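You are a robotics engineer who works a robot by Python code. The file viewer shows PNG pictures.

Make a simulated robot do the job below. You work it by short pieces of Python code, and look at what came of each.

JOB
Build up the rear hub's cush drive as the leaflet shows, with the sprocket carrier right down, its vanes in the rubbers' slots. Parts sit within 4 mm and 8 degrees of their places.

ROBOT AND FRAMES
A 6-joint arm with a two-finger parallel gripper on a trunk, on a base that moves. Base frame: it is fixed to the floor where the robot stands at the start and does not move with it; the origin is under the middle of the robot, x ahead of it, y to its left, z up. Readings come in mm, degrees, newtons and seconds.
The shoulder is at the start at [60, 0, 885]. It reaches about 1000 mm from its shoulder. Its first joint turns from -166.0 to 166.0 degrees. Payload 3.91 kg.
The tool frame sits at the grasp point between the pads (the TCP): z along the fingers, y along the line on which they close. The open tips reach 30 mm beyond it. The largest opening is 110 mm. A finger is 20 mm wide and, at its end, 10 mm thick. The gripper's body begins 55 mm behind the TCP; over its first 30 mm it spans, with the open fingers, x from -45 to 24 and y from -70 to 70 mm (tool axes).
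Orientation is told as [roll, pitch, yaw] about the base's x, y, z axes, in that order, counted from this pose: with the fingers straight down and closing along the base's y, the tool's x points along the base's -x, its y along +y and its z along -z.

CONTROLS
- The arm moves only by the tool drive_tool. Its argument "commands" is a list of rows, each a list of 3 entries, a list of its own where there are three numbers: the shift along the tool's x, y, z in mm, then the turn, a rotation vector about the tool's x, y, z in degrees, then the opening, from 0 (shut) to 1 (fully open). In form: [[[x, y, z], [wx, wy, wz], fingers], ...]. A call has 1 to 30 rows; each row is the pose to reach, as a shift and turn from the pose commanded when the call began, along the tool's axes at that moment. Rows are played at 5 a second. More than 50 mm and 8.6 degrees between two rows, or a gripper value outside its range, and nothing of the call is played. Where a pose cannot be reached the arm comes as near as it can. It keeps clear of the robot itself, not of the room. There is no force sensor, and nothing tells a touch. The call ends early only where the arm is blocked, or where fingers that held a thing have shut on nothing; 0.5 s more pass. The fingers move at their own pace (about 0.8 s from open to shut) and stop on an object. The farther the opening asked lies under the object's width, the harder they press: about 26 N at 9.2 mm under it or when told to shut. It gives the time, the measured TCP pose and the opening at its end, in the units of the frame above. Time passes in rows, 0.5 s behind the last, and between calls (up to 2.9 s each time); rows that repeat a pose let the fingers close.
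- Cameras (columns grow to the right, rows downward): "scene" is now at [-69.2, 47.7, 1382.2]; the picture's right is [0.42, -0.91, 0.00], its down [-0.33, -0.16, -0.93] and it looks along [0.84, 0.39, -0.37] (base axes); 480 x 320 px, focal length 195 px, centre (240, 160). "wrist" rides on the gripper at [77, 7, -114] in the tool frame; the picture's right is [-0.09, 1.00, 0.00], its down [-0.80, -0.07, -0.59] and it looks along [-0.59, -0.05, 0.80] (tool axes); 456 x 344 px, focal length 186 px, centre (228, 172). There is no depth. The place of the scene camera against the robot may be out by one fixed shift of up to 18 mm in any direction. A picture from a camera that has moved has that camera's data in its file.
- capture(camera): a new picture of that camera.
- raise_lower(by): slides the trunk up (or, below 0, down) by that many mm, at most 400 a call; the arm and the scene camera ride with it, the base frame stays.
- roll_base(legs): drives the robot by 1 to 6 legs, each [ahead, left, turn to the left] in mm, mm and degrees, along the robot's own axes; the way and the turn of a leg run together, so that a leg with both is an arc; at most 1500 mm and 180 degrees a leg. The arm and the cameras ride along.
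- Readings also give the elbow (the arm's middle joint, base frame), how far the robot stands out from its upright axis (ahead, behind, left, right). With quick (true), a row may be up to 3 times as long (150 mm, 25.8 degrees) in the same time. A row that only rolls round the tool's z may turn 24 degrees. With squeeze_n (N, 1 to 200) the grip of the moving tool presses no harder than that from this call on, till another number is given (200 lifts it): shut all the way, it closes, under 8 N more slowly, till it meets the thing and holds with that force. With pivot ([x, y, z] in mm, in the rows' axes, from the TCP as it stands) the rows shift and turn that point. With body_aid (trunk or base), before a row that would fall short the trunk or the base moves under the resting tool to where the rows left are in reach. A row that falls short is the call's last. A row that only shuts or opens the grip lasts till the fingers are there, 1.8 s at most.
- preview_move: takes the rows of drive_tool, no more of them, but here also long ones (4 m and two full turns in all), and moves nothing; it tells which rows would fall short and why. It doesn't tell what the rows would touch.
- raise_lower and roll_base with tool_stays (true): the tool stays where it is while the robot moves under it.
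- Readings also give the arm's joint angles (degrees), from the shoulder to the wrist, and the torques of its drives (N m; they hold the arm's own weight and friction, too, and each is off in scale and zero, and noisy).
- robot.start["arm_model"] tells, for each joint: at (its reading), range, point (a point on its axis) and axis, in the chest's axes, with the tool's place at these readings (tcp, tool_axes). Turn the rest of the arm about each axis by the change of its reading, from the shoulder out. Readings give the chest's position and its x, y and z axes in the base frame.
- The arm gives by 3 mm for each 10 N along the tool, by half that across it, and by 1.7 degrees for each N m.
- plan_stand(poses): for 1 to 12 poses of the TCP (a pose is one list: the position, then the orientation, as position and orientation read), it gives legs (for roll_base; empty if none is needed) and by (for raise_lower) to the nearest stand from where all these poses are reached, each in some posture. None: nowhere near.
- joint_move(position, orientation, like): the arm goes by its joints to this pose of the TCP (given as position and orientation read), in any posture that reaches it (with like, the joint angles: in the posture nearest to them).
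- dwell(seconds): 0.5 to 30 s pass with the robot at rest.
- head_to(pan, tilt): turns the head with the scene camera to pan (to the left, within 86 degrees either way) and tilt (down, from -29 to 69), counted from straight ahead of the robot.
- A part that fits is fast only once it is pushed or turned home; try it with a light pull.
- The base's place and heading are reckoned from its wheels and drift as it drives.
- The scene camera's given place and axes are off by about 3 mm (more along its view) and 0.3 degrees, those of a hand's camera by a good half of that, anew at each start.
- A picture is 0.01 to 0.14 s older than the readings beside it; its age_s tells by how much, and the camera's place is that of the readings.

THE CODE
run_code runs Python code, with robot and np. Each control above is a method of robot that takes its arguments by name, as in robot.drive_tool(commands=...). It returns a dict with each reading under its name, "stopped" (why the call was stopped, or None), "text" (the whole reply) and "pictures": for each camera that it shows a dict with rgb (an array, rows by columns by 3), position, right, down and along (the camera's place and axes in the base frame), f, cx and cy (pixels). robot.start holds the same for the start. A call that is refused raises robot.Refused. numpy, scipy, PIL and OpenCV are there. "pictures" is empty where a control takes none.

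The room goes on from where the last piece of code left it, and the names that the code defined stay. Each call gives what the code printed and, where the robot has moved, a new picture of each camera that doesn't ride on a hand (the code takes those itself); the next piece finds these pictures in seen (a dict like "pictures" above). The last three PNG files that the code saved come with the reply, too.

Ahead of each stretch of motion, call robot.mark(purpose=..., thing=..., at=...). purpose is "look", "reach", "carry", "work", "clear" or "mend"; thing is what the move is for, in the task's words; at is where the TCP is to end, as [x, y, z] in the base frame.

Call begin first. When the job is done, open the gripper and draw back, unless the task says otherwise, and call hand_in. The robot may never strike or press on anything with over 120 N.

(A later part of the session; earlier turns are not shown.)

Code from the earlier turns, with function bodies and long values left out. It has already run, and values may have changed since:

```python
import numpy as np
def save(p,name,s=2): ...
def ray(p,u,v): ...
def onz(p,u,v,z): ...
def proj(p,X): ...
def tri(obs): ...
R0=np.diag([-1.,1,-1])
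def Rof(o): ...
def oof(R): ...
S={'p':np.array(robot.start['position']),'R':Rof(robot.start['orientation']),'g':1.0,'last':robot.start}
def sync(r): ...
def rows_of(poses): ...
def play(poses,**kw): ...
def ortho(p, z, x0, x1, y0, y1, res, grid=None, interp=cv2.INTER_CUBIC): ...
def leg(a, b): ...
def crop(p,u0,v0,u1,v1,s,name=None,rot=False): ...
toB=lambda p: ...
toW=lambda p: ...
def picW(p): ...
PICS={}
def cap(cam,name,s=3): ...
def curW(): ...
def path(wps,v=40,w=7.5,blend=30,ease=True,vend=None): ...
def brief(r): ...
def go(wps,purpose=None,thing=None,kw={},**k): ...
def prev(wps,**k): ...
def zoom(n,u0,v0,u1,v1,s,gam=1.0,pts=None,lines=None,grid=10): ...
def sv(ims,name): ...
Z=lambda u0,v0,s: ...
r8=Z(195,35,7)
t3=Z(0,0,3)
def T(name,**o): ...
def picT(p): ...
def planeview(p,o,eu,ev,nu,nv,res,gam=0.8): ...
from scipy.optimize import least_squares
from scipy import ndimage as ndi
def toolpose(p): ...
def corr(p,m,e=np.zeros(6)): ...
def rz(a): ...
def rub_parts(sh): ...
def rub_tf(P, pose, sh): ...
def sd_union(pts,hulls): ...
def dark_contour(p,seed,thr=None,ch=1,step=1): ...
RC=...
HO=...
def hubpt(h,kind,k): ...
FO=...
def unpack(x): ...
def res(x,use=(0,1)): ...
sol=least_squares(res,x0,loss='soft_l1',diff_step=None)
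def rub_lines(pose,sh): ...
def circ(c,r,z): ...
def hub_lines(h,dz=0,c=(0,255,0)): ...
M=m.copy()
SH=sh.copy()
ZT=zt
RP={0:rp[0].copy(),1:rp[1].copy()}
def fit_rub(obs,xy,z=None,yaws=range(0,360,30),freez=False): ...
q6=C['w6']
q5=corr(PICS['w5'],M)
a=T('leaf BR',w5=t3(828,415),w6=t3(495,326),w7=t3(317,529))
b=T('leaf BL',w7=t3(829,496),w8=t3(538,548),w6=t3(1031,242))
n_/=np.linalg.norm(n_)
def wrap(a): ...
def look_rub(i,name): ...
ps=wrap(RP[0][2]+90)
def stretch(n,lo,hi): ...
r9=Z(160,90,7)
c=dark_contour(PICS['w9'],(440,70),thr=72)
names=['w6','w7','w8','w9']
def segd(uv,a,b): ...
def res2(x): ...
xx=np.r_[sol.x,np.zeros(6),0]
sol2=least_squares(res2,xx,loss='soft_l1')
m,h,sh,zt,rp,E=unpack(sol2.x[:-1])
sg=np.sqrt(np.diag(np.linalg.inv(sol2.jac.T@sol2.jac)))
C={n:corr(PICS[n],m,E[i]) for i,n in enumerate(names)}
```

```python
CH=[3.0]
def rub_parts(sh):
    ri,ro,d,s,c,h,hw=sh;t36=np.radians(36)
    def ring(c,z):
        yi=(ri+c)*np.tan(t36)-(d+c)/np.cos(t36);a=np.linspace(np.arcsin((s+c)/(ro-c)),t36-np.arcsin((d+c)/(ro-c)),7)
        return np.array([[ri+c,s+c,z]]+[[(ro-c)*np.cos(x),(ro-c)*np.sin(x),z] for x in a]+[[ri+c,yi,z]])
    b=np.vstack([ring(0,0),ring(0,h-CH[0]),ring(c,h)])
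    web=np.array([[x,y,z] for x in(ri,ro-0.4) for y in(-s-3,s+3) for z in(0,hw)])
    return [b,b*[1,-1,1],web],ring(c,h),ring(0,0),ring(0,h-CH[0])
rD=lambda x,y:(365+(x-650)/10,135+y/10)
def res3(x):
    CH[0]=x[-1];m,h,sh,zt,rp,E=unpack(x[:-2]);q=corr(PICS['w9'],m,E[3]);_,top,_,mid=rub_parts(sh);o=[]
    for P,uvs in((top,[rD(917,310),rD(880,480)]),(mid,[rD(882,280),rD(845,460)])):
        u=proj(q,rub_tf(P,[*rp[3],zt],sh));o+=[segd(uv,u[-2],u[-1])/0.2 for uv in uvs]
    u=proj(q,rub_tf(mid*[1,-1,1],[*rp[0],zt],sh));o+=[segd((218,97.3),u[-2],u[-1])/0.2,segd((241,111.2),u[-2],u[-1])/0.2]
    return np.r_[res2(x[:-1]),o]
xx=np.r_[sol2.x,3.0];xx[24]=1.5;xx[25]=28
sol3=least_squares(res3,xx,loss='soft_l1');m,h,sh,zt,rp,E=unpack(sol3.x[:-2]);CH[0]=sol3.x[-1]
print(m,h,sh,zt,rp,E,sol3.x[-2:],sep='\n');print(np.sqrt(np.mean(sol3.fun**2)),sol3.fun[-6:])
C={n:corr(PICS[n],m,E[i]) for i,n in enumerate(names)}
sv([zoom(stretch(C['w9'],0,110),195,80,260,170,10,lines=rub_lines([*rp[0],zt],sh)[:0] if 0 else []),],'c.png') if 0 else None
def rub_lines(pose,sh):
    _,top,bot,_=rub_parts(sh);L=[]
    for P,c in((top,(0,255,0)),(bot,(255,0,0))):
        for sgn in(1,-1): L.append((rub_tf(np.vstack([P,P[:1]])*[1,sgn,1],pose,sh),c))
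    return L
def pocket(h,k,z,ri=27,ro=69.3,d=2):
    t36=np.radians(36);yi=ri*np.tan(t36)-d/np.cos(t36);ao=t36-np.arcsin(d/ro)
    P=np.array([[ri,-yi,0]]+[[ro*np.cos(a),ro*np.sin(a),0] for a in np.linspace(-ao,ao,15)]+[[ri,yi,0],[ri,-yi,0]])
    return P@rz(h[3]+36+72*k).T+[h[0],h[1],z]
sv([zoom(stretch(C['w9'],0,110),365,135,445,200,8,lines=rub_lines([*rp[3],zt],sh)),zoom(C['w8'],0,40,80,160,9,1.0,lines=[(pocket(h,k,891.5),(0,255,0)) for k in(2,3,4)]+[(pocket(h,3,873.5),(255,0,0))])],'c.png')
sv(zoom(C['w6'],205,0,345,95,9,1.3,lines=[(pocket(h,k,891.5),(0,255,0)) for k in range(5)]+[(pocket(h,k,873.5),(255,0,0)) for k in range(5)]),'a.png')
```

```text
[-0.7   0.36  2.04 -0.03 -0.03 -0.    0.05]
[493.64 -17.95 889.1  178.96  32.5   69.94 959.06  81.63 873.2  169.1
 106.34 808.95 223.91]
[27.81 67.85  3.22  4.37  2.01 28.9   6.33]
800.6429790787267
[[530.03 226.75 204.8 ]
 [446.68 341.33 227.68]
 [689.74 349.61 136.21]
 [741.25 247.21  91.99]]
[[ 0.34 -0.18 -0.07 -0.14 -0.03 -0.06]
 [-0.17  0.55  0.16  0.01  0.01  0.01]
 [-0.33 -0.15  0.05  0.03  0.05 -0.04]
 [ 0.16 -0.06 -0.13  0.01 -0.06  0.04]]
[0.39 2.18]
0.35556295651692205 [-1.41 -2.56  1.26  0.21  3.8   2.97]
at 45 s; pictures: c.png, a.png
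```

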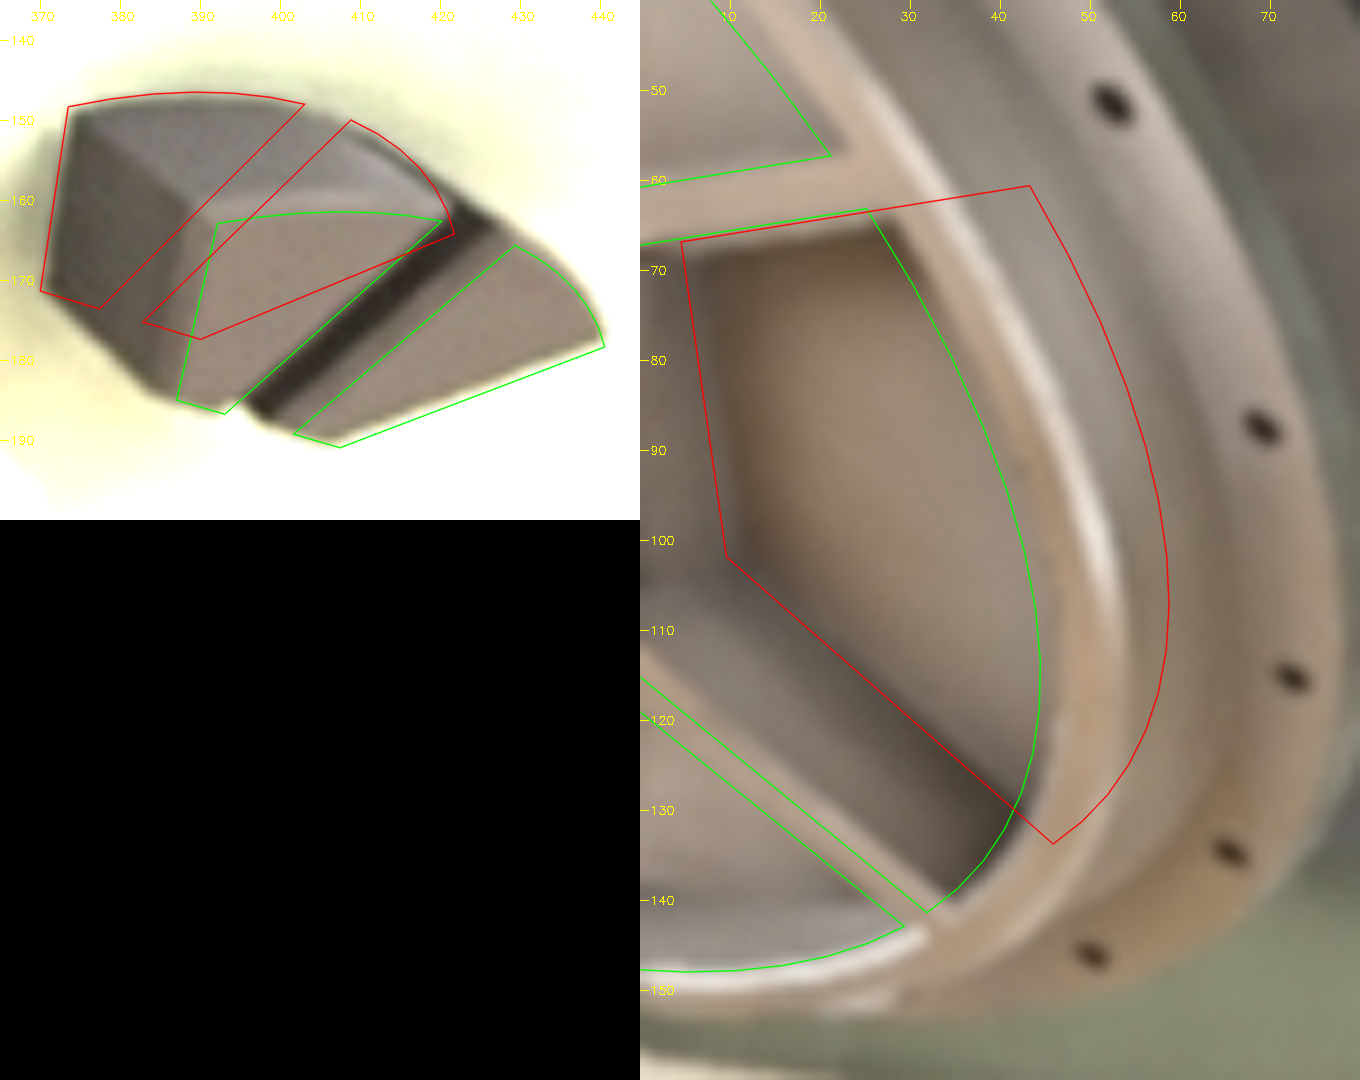

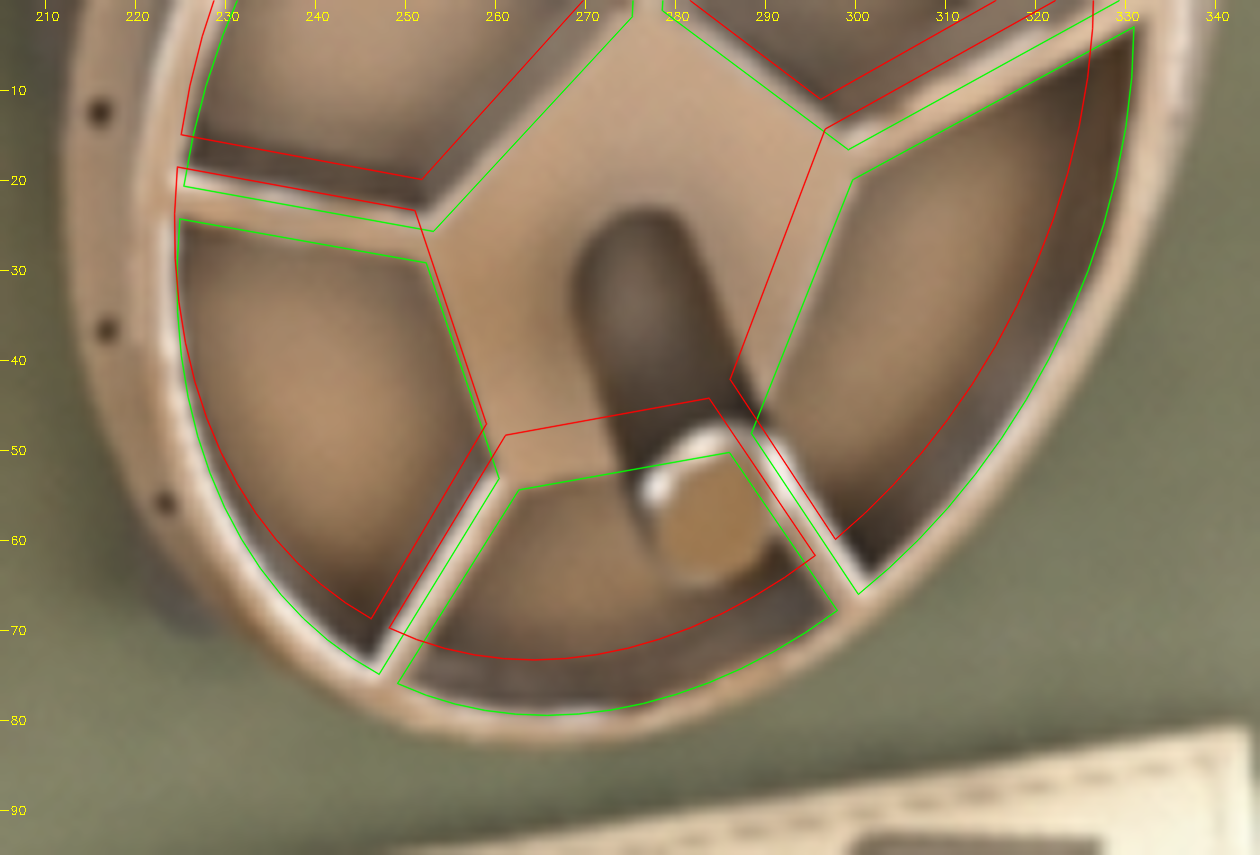

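```python
M=m.copy();HUB=h.copy();SH=sh.copy();ZT=zt
for i in range(4):RP[i]=rp[i].copy()
RG=47.9
def pk(phi,r=None): r=RG if r is None else r;return HUB[:2]+r*np.array([np.cos(np.radians(phi)),np.sin(np.radians(phi))])
def grasp(xy,ps,z,thing,g=None,gc=0,kw={},ori=None):
    g=S['g'] if g is None else g
    P=path([([*xy,z],[0,0,ps] if ori is None else ori,g,18)]);P.append((P[-1][0],P[-1][1],gc))
    robot.mark(purpose='reach',thing=thing,at=np.round(P[-1][0],1).tolist());return play(P,**kw)
r=grasp(RP[0][:2]+[-0.2,-0.5],wrap(RP[0][2]+90),850.8,'first rubber')
cap('wrist','w10',2);print(toolpose(PICS['w10'])[0])
```

```text
t 46.9 W [528.32 227.17 851.  ] [ -0.2  -0.3 -65.3] width 38.9 q [-32.8, 36.3, 0.0, 80.0, -0.2, 63.9, 98.5] tq [0.99, -18.62, 0.94, -8.58, -0.55, -0.08, -0.13] None
[529.6  226.51 850.43]
at 47 s; pictures: scene, w10.png
```

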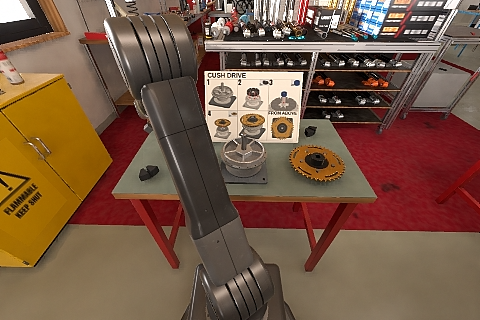

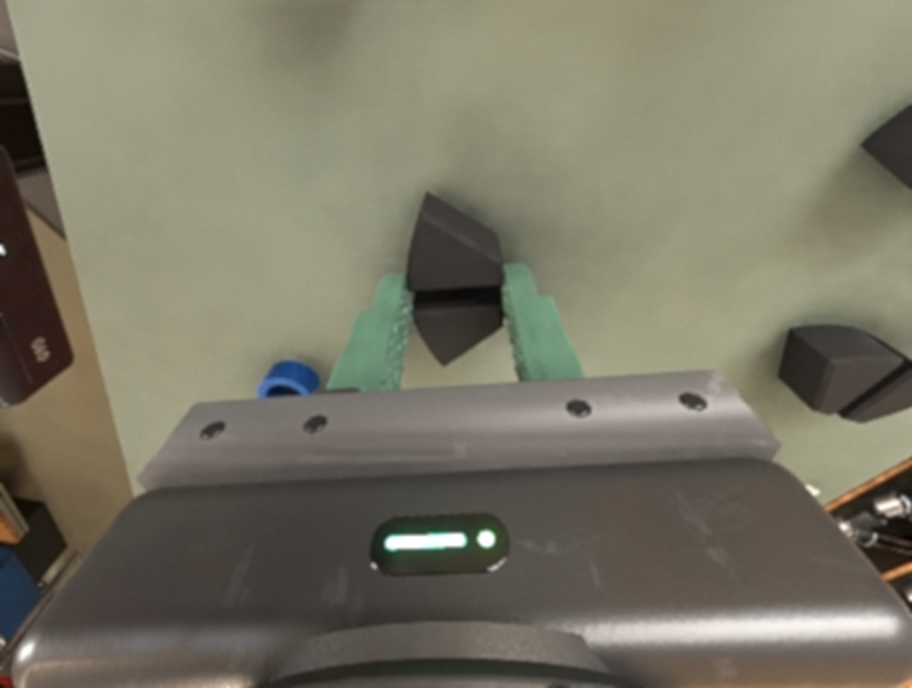

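```python
phi=HUB[3]+36;ps=wrap(phi+90);t=pk(phi);p0,Rr,_=curW()
go([([p0[0]-3,p0[1]-10,920],Rr,0),([490,90,1020],[0,0,ps-4],0),([*t,1024],[0,0,ps],0,35),([*t,1005],[0,0,ps],0,15),([*t,948],[0,0,ps],0,25)],'carry','first rubber')
cap('wrist','w11',2);q=corr(PICS['w11'],M);print(t,q['tcp'],oof(q['R']))
def hubL(h,z=889.5): return [(pocket(h,k,z,ro=69.5),(0,255,0)) for k in range(5)]+[(circ(hubpt(h,'hole',k),1.5,h[8]),(255,0,0)) for k in range(18)]
sv(zoom(q,130,40,370,200,6,0.9,lines=hubL(HUB)),'a.png')
```

```text
STOPPED t: 48.1
position: [1322.8, 291.3, 952.5]
orientation: [0.1, 0.0, 107.6]
width: 29.1
joint angles: [-28.5, 25.9, 0.0, 78.2, 0.0, 75.8, 92.3]
joint torques: [1.06, -15.4, 0.7, -9.63, -0.9, -0.13, -0.19]
elbow: [1661.3, 345.9, 1293.8]
joints allow a turn about the tool's z of: [80.0, -260.0]
trunk travel left (down, up): [-300.0, 240.0]
robot x, y, heading: [1858.5, 384.6, 171.1]
stands out: [574.0, 280.0, 280.0, 280.0]
chest position: [1855.3, 385.0, 884.3]
chest axes: [[-0.9887, 0.1498, -0.0005], [-0.1498, -0.9887, -0.0003], [-0.0006, -0.0002, 1.0]]
head pan, tilt: [0.1, 41.9]
stopped in row 5: the held thing left the tool; the commanded pose is now the measured one
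t 48.1 W [514.49 175.21 952.5 ] [  0.1   0.  -63.5] width 29.1 q [-28.5, 25.9, 0.0, 78.2, 0.0, 75.8, 92.3] tq [1.06, -15.4, 0.7, -9.63, -0.9, -0.13, -0.19] stopped in row 5: the held thing left the tool; the commanded pose is now the measured one
[454.39 -45.39] [515.91 175.46 950.16] [ -0.06  -0.11 -63.38]
at 48 s; pictures: scene, w11.png, a.png
```

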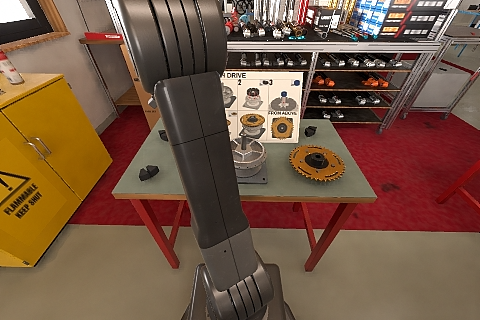

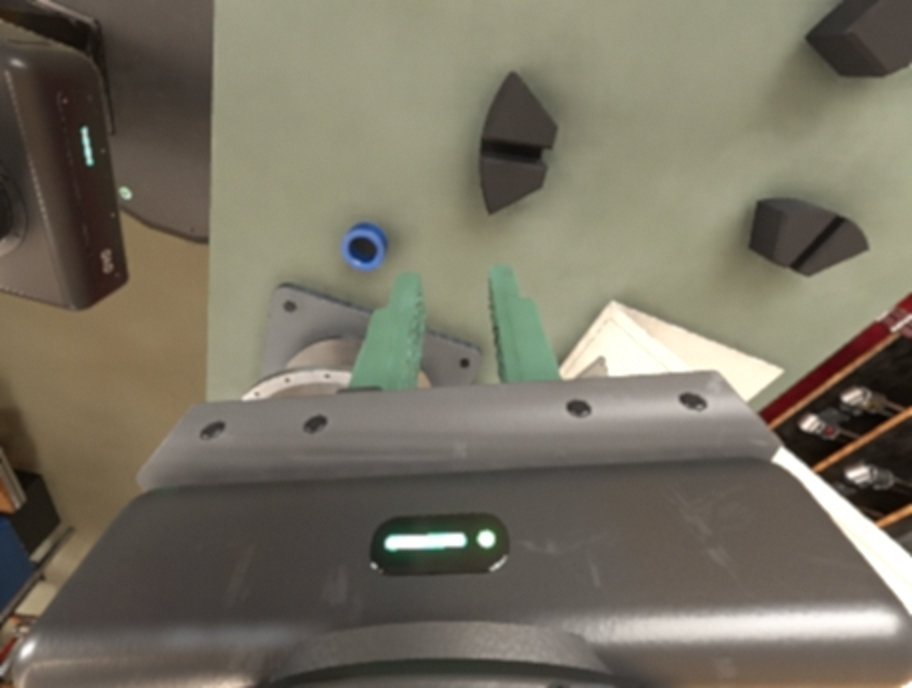

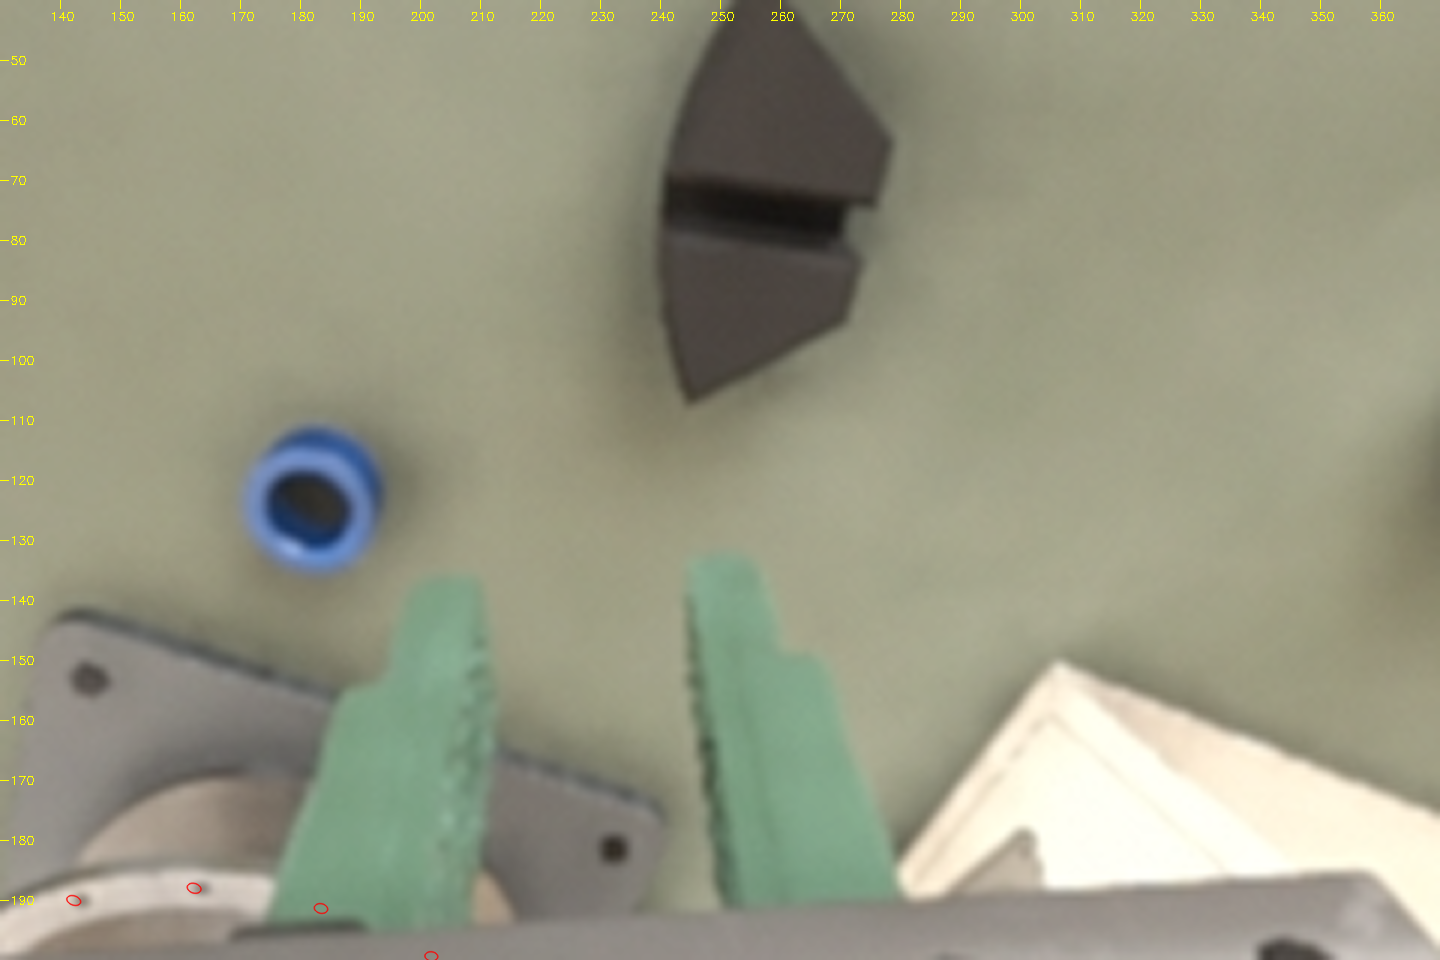

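```python
q=corr(PICS['w11'],M)
x=fit_rub([(q,dark_contour(q,(256,58),thr=72))],RP[0][:2],yaws=[RP[0][2]]);print(RP[0])
q10=corr(PICS['w10'],M)
def fing_lines(q,wd):
    L=[]
    for s in(1,-1):
        P=np.array([[10,s*wd,-40],[10,s*wd,30],[10,s*(wd+10),30],[10,s*(wd+10),0],[10,s*(wd+10),30],[10,s*wd,30],[-10,s*wd,30],[-10,s*wd,-40]])
        L.append((q['tcp']+P@q['R'].T,(0,0,255)))
    return L
sv([zoom(q10,185,90,270,190,9,0.6),zoom(q10,185,90,270,190,9,0.6,lines=rub_lines([*RP[0],ZT],SH)+fing_lines(q10,19.45))],'a.png')
print(robot.capture(camera='wrist').keys())
```

```text
[([534.6, 223.2, 193.9], np.float64(10.9)), ([534.6, 223.2, 193.9], np.float64(10.9))] rms 0.44
[530.03 226.75 204.8 ]
dict_keys(['stopped', 'text', 'taken', 'pictures'])
at 48 s; pictures: a.png
```

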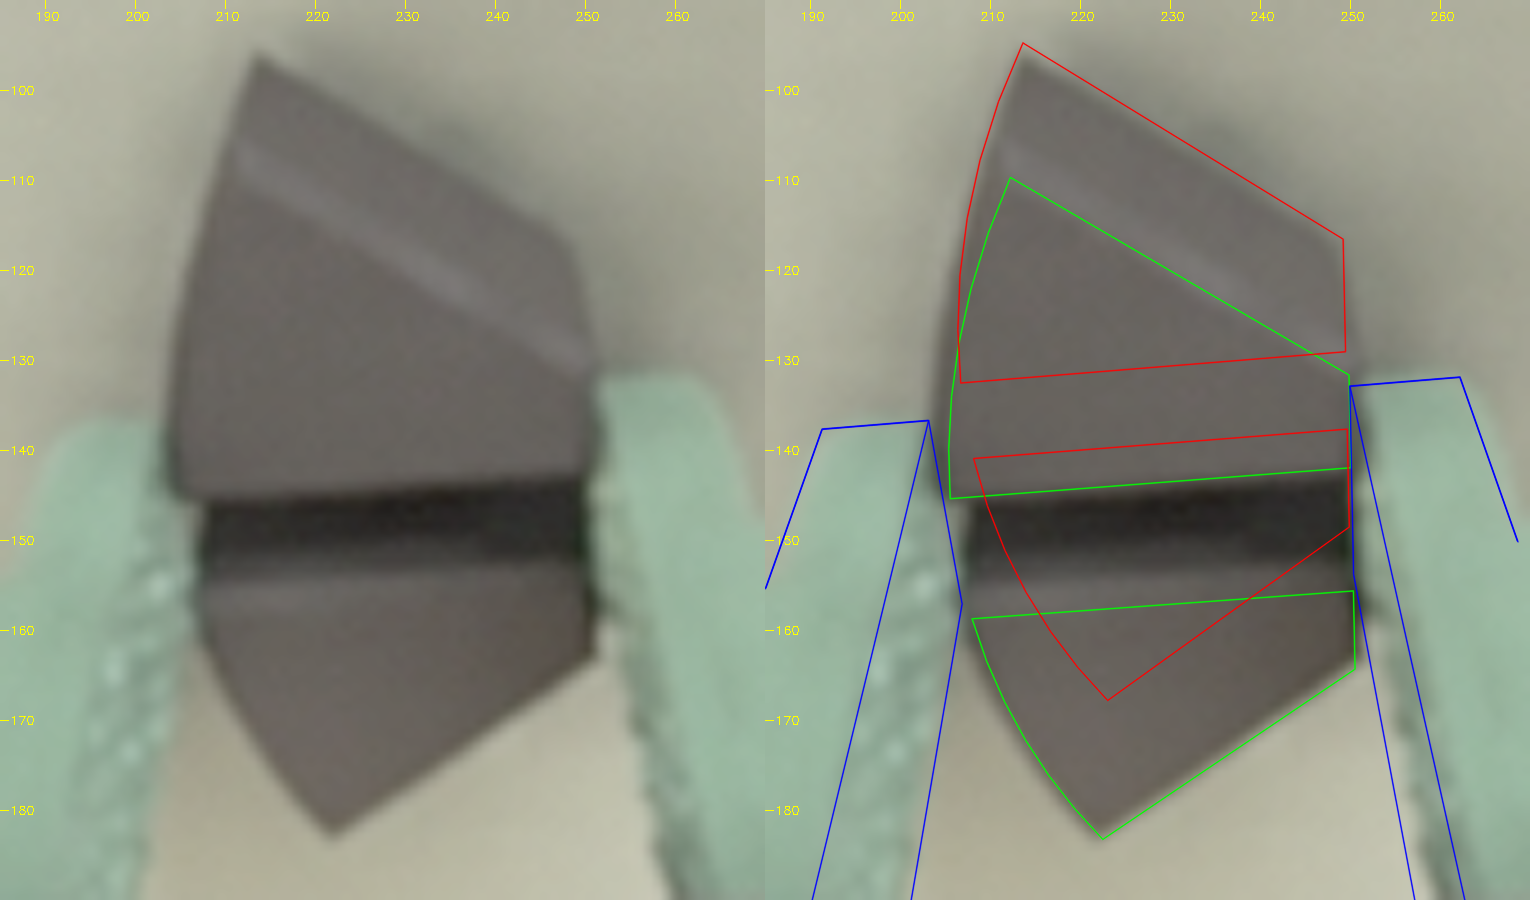

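```python
cap('wrist','w11',2);q=corr(PICS['w11'],M);print(q['tcp'])
x=fit_rub([(q,dark_contour(q,(256,58),thr=72))],RP[0][:2],yaws=[RP[0][2]]);xA=x
fit_rub([(q,dark_contour(q,(256,58),thr=72))],RP[0][:2],yaws=[RP[0][2]],freez=True)
# intensity profiles across the chamfer
def prof(q,pose,sgn):
    # plane of the side face: height coordinate seen along the rays
    bot=rub_parts(SH)[2];a,b=bot[-2]*[1,sgn,1],bot[-1]*[1,sgn,1];zs=np.arange(-6,48,1.)
    P=np.array([[a+(b-a)*t+[0,0,z] for t in np.linspace(.35,.65,15)] for z in zs]);uv=proj(q,rub_tf(P,pose,SH))-.5
    I=ndi.map_coordinates(q['rgb'].astype(float).mean(2),[uv[...,1],uv[...,0]],order=1).mean(1)
    n=np.cross(rub_tf(b,pose,SH)-rub_tf(a,pose,SH),[0,0,1]);n/=np.linalg.norm(n);d=q['position']-rub_tf((a+b)/2+[0,0,28],pose,SH)
    print('dz per mm inset',abs(d[2]/(d@n)).round(2),' '.join(f'{z:.0f}:{i:.0f}' for z,i in zip(zs,I)))
prof(C['w9'],[*RP[3],ZT],1);prof(q10,[*RP[3],ZT],1);prof(q10,[*RP[0],ZT],-1)
sv(zoom(stretch('w10',0,110),380,150,456,220,12),'a.png')
```

```text
[516.16 175.79 949.92]
[([534.5, 223.3, 194.0], np.float64(10.4)), ([534.5, 223.3, 194.0], np.float64(10.4))] rms 0.42
[([535.3, 223.0, 193.8, 796.1], np.float64(1.8)), ([535.3, 223.0, 193.8, 796.1], np.float64(1.8))] rms 0.16
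dz per mm inset 1.3 -6:78 -5:74 -4:72 -3:70 -2:68 -1:64 0:56 1:47 2:39 3:34 4:33 5:33 6:33 7:33 8:34 9:34 10:35 11:35 12:36 13:36 14:37 15:37 16:37 17:37 18:38 19:38 20:38 21:38 22:38 23:38 24:37 25:38 26:40 27:43 28:46 29:47 30:50 31:53 32:57 33:60 34:60 35:60 36:60 37:60 38:60 39:61 40:60 41:61 42:60 43:56 44:48 45:40 46:35 47:35
dz per mm inset 1.03 -6:90 -5:85 -4:81 -3:78 -2:77 -1:74 0:65 1:50 2:37 3:32 4:32 5:34 6:35 7:35 8:36 9:36 10:37 11:38 12:38 13:38 14:38 15:39 16:39 17:40 18:40 19:41 20:40 21:41 22:41 23:41 24:41 25:41 26:44 27:49 28:53 29:54 30:57 31:64 32:68 33:69 34:69 35:69 36:69 37:69 38:69 39:68 40:61 41:52 42:42 43:40 44:50 45:65 46:79 47:91
dz per mm inset 3.21 -6:83 -5:82 -4:82 -3:81 -2:80 -1:78 0:75 1:72 2:69 3:66 4:63 5:60 6:59 7:59 8:58 9:58 10:59 11:59 12:59 13:59 14:60 15:60 16:60 17:60 18:60 19:60 20:60 21:60 22:60 23:60 24:61 25:62 26:63 27:64 28:66 29:68 30:69 31:70 32:70 33:69 34:68 35:66 36:62 37:59 38:57 39:55 40:55 41:55 42:55 43:55 44:55 45:55 46:55 47:54
at 48 s; pictures: w11.png, a.png
```

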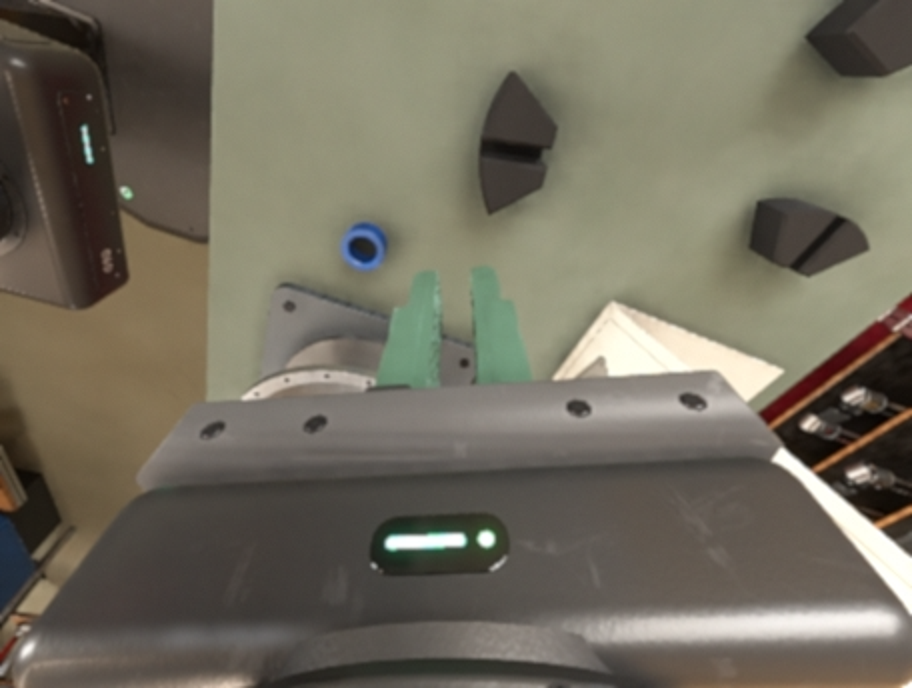

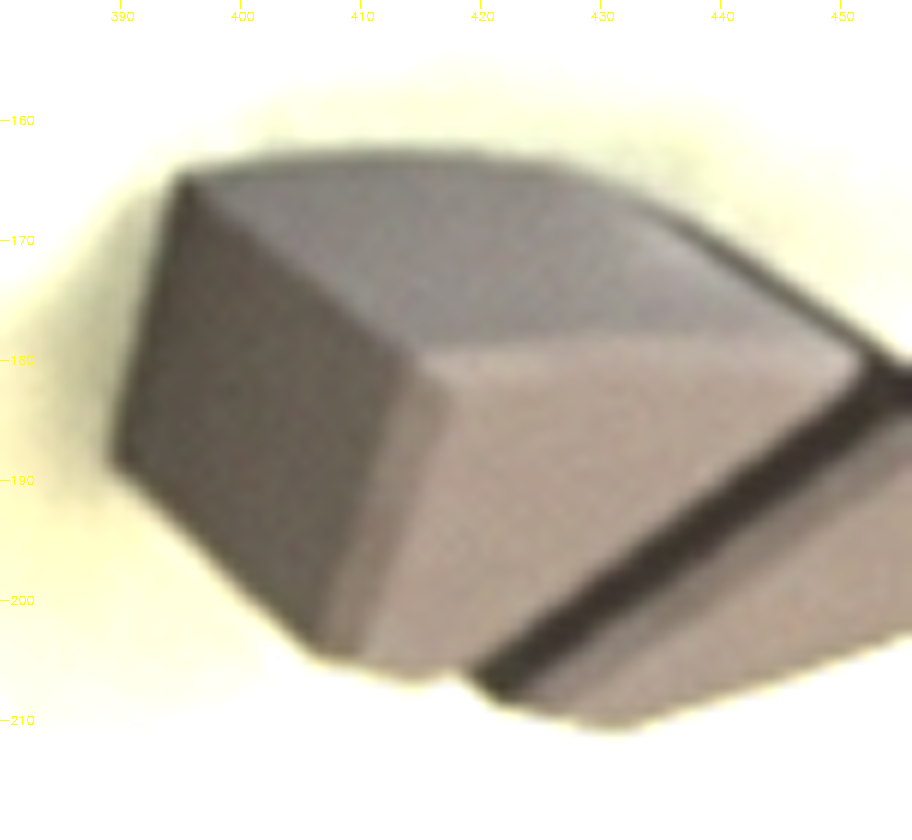

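```python
RP[0]=np.array([534.9,223.1,193.9]);ps=wrap(RP[0][2]+90)
r=go([([*RP[0][:2],905],[0,0,ps],62/110,25),([*RP[0][:2],878],[0,0,ps],62/110,20)],'mend','first rubber')
x=look_rub(0,'w12');RP[0]=x
r=grasp(RP[0][:2],wrap(RP[0][2]+90),843.5,'first rubber')
cap('wrist','w13',2)
p0,Rr,_=curW()
r=go([(p0+[0,0,10],Rr,0,6),(p0+[0,0,35],Rr,0,14)],'carry','first rubber')
cap('wrist','w14',2)
sv([zoom('w13',185,90,270,195,8,0.6),zoom('w14',185,90,270,195,8,0.6)],'b.png')
```

```text
t 49.9 W [536.02 221.29 877.2 ] [  0.1   0.  -76. ] width 62.5 q [-31.9, 34.8, 0.0, 77.6, 0.0, 67.5, 108.2] tq [0.74, -19.34, -0.13, -8.95, -0.73, -0.22, -0.09] None
[([533.6, 221.4, 193.5], np.float64(4.5)), ([533.6, 221.4, 193.5], np.float64(4.5))] rms 0.25
[([533.6, 221.0, 193.6, 799.4], np.float64(2.4)), ([533.6, 221.0, 193.6, 799.4], np.float64(2.4))] rms 0.18
was [534.9 223.1 193.9] tcp [536.08 220.78 877.84] [ -0.11  -0.1  -76.07]
t 52.4 W [534.5  221.26 843.2 ] [ -0.1   0.  -76.5] width 38.9 q [-32.0, 37.0, 0.0, 80.2, 0.0, 62.7, 108.7] tq [1.0, -19.93, -0.14, -8.84, -0.83, -0.01, -0.05] None
t 53.9 W [534.55 220.96 877.7 ] [  0.    0.  -76.5] width 38.9 q [-32.0, 34.5, 0.0, 78.0, 0.0, 67.4, 108.7] tq [0.35, -19.62, 0.39, -8.99, -0.85, 0.01, -0.09] None
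at 54 s; pictures: scene, w13.png, w14.png, b.png
```

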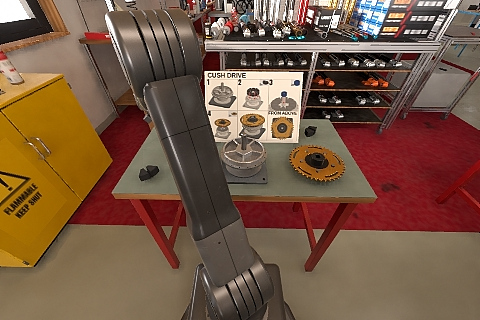

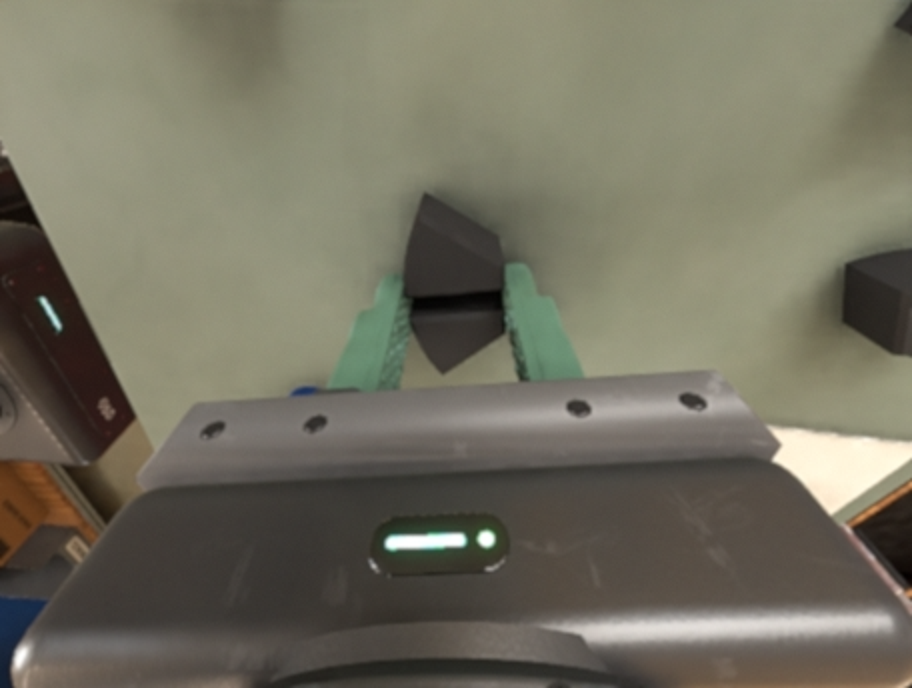

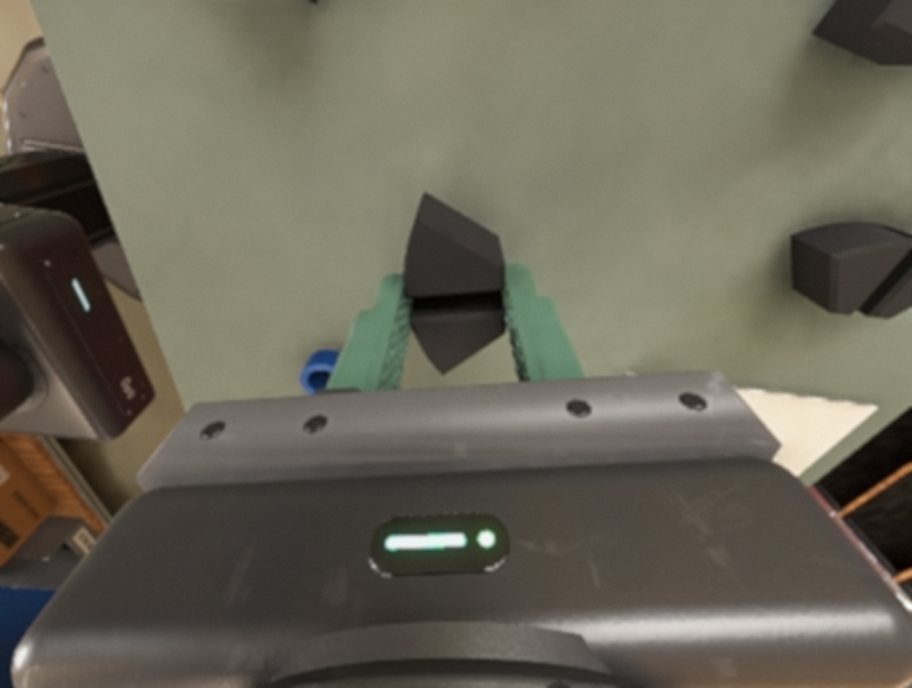

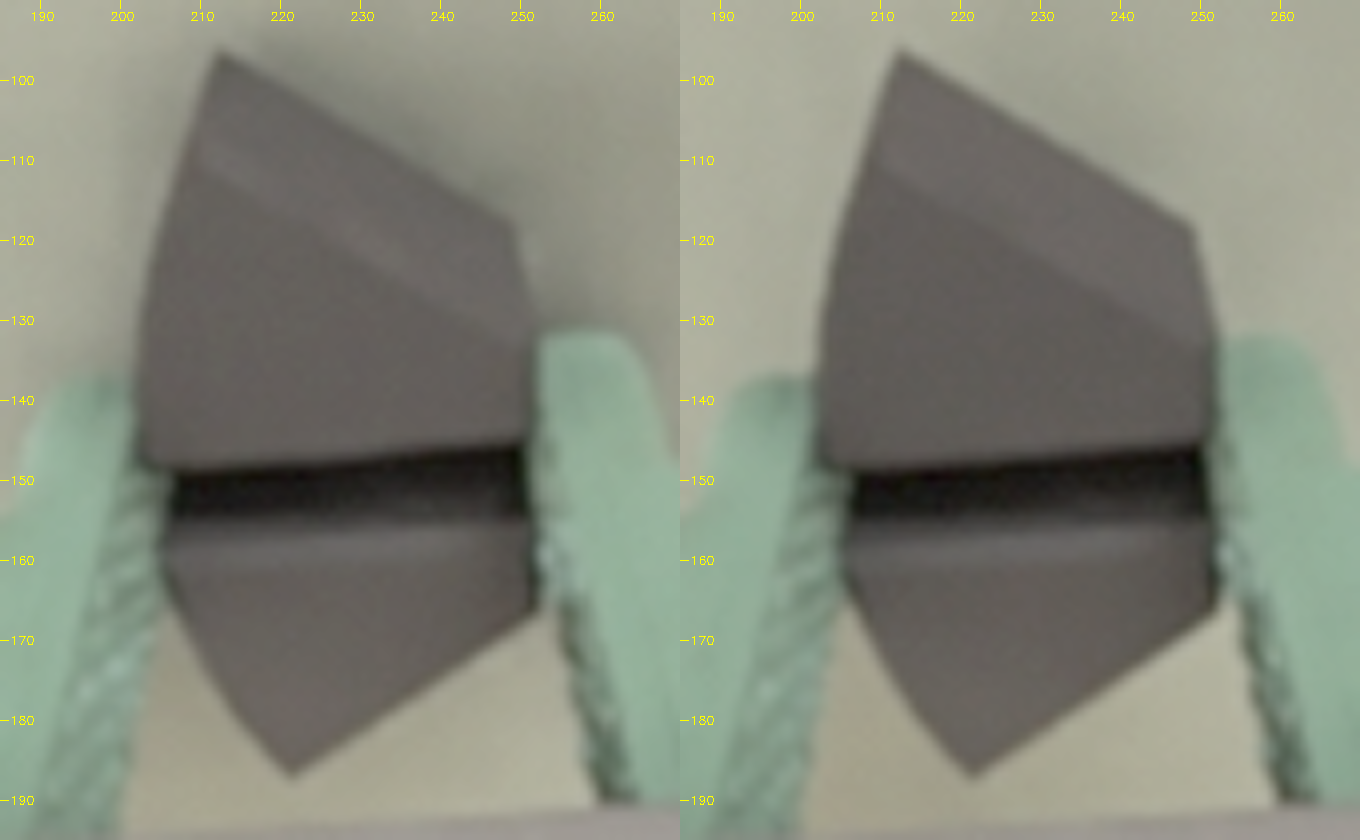

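```python
phi=HUB[3]+36;ps=wrap(phi+90);t=pk(phi);p0,Rr,_=curW()
go([([p0[0]-5,p0[1]-15,915],Rr,0,22),([485,85,1014],[0,0,ps-6],0,30),([*t,1018],[0,0,ps],0,30),([*t,1000],[0,0,ps],0,14),([*t,941],[0,0,ps],0,22)],'carry','first rubber')
cap('wrist','w15',2);q=corr(PICS['w15'],M);print(t,q['tcp'],oof(q['R']))
sv(zoom(q,160,40,400,200,6,0.9,lines=hubL(HUB)),'a.png')
```

```text
t 58.7 W [453.16 -45.94 939.4 ] [  0.    0.1 -55. ] width 38.9 q [-2.5, 15.5, 0.0, 94.1, 0.1, 70.3, 57.8] tq [0.3, -12.38, -0.04, -9.1, -0.85, -0.28, -0.02] None
[454.39 -45.39] [454.42 -45.59 940.02] [ -0.04   0.06 -55.  ]
at 59 s; pictures: scene, w15.png, a.png
```

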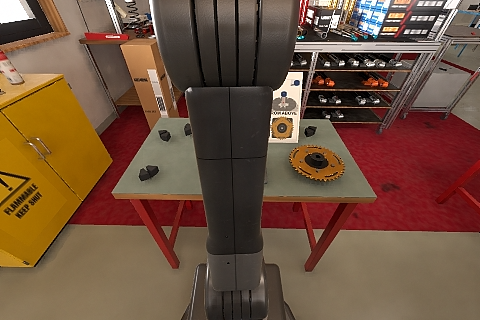

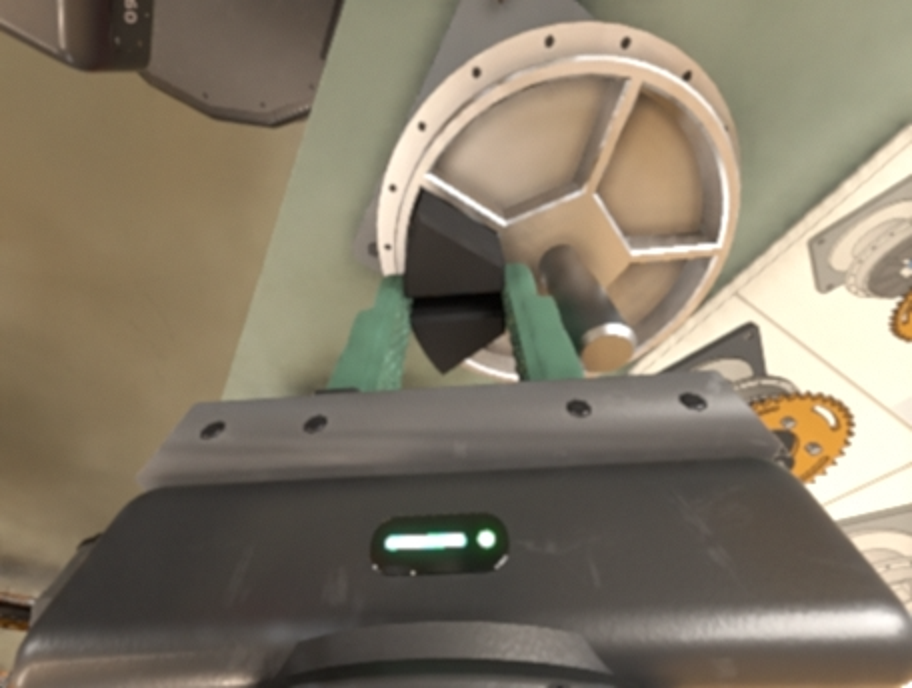

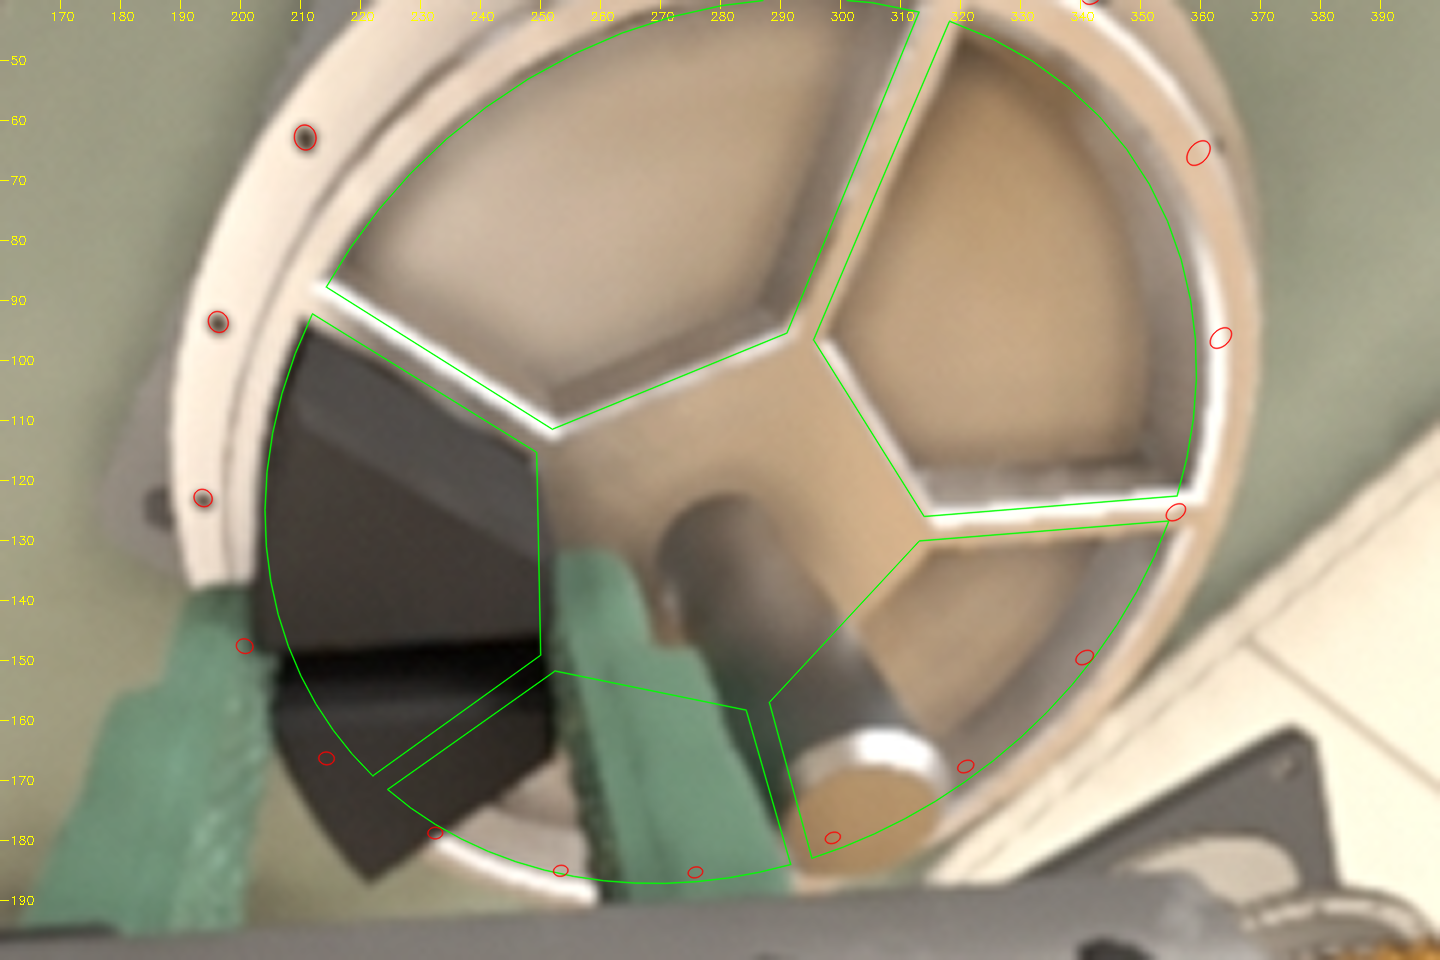

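```python
def find_holes(q,h):
    g=q['rgb'].astype(float).mean(2);out=[]
    for k in range(18):
        X=hubpt(h,'hole',k);uv=proj(q,X)
        d=q['position']-X;Y=X+d*(889.5-X[2])/d[2]
        if np.linalg.norm(Y[:2]-h[:2])<75.5 or not(8<uv[0]<448 and 8<uv[1]<128):continue
        u,v=int(uv[0]),int(uv[1]);w=g[v-7:v+8,u-7:u+8];th=ndi.grey_closing(w,size=(9,9))-w
        th[:3]=0;th[-3:]=0;th[:,:3]=0;th[:,-3:]=0
        if th.max()<45:continue
        lab,_=ndi.label(th>0.45*th.max());l=lab.flat[th.argmax()];c=ndi.center_of_mass((th-0.45*th.max())*(lab==l))
        out.append((k,np.array([u-7+c[1]+.5,v-7+c[0]+.5])))
    return out
def fit_hub(q):
    ob=find_holes(q,HUB)
    def hh(x):h=HUB.copy();h[:2]+=x[:2];h[[2,6,8]]+=x[2];h[[3,9]]+=x[3];return h
    s=least_squares(lambda x:np.concatenate([(proj(q,hubpt(hh(x),'hole',k))-uv)/0.2 for k,uv in ob]+[x/[2,2,1,0.4]]),np.zeros(4),loss='soft_l1')
    print('hub d',s.x,len(ob),'rms',(0.2*np.sqrt(np.mean(s.fun**2))).round(2));return hh(s.x),s.x
def held_rub(name,sgn=1):
    # pose of the held rubber in tool-like axes, from the parts of its outline that are clear of the fingers
    q=corr(PICS[name],M);c=dark_contour(q,(225,122),thr=72);c=c[(c[:,1]<128)|((c[:,1]>169)&(c[:,1]<188)&(c[:,0]<247)&(c[:,0]>208))]
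    parts=rub_parts(SH)[0];t=q['tcp'];R=q['R']@R0
    def P_(P,x):return t+rub_tf(P,[x[0],x[1],x[2]-90*sgn,x[3]],SH)@R.T
    s=least_squares(lambda x:np.r_[(sd_union(c,[proj(q,P_(P,x)) for P in parts])+0.35)/0.4,(x[3]+43)/1],[0,0,0,-43],loss='soft_l1')
    print('held (fwd,left,yaw,z)',s.x,'rms',(0.4*np.sqrt(np.mean(s.fun**2))).round(2));return s.x
def correction(name,hx,phi,sgn=1):
    q=corr(PICS[name],M);h,dx=fit_hub(q);R=q['R']@R0
    cen=q['tcp']+R@np.array([hx[0],hx[1],hx[3]]);yaw=oof(q['R'])[2]+hx[2]-90*sgn
    tgt=pk(phi+dx[3])+dx[:2];d=tgt-cen[:2];dy=wrap(phi+dx[3]-yaw);print('corr',d,round(dy,2),'bottom over rim',round(cen[2]-h[2],1));return d,dy
hx=held_rub('w14');held_rub('w13');held_rub('w15');held_rub('w10')
d,dy=correction('w15',hx,phi)
q=corr(PICS['w15'],M);h_,_=fit_hub(q)
# radial sizes of the pockets
for k in(3,4):
    a=np.radians(h_[3]+36+72*k);rs=np.arange(20,80,1.)
    P=np.array([[[h_[0]+r*np.cos(a)-s*np.sin(a),h_[1]+r*np.sin(a)+s*np.cos(a),h_[2]] for s in(-4,-2,0,2,4)] for r in rs]);uv=proj(q,P)-.5
    print(' '.join(f'{r:.0f}:{i:.0f}' for r,i in zip(rs,ndi.map_coordinates(q['rgb'].astype(float).mean(2),[uv[...,1],uv[...,0]],order=1).mean(1))))
sv(zoom(q,180,20,380,200,7,1.2,lines=[(pocket(h_,k,h_[2]-1,ro=69.5,ri=26.7),(0,255,0)) for k in (3,4)]+[(pocket(h_,k,h_[2]-18,ro=69.5,ri=26.7),(255,0,0)) for k in (3,4)]+[circ(h_,9.5,h_[2]),circ(h_,9.5,h_[6]-3)]),'a.png')
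```

```text
held (fwd,left,yaw,z) [ -1.71   0.28   0.11 -42.66] rms 0.11
held (fwd,left,yaw,z) [ -1.91   0.28   0.03 -42.41] rms 0.14
held (fwd,left,yaw,z) [ -4.36   0.17   1.26 -39.81] rms 0.5
held (fwd,left,yaw,z) [ -0.02   0.36  -0.17 -50.37] rms 0.33
hub d [0.29 0.24 1.57 0.07] 7 rms 0.09
corr [ 1.09 -1.2 ] -0.08 bottom over rim 6.7
hub d [0.29 0.24 1.57 0.07] 7 rms 0.09
20:161 21:163 22:165 23:166 24:168 25:168 26:175 27:199 28:186 29:137 30:126 31:132 32:139 33:144 34:148 35:151 36:152 37:154 38:155 39:156 40:157 41:158 42:159 43:160 44:160 45:160 46:160 47:160 48:160 49:159 50:158 51:156 52:155 53:153 54:152 55:150 56:149 57:148 58:146 59:144 60:139 61:131 62:124 63:118 64:119 65:125 66:129 67:132 68:136 69:138 70:152 71:173 72:183 73:190 74:190 75:192 76:185 77:153 78:148 79:139
20:157 21:158 22:159 23:160 24:159 25:163 26:179 27:187 28:156 29:118 30:109 31:110 32:109 33:118 34:131 35:137 36:141 37:146 38:150 39:154 40:157 41:159 42:160 43:162 44:162 45:164 46:165 47:167 48:168 49:169 50:170 51:170 52:169 53:169 54:168 55:167 56:165 57:164 58:163 59:162 60:161 61:161 62:161 63:161 64:159 65:156 66:151 67:144 68:139 69:132 70:117 71:159 72:193 73:193 74:193 75:179 76:155 77:161 78:176 79:182
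at 59 s; pictures: a.png
```

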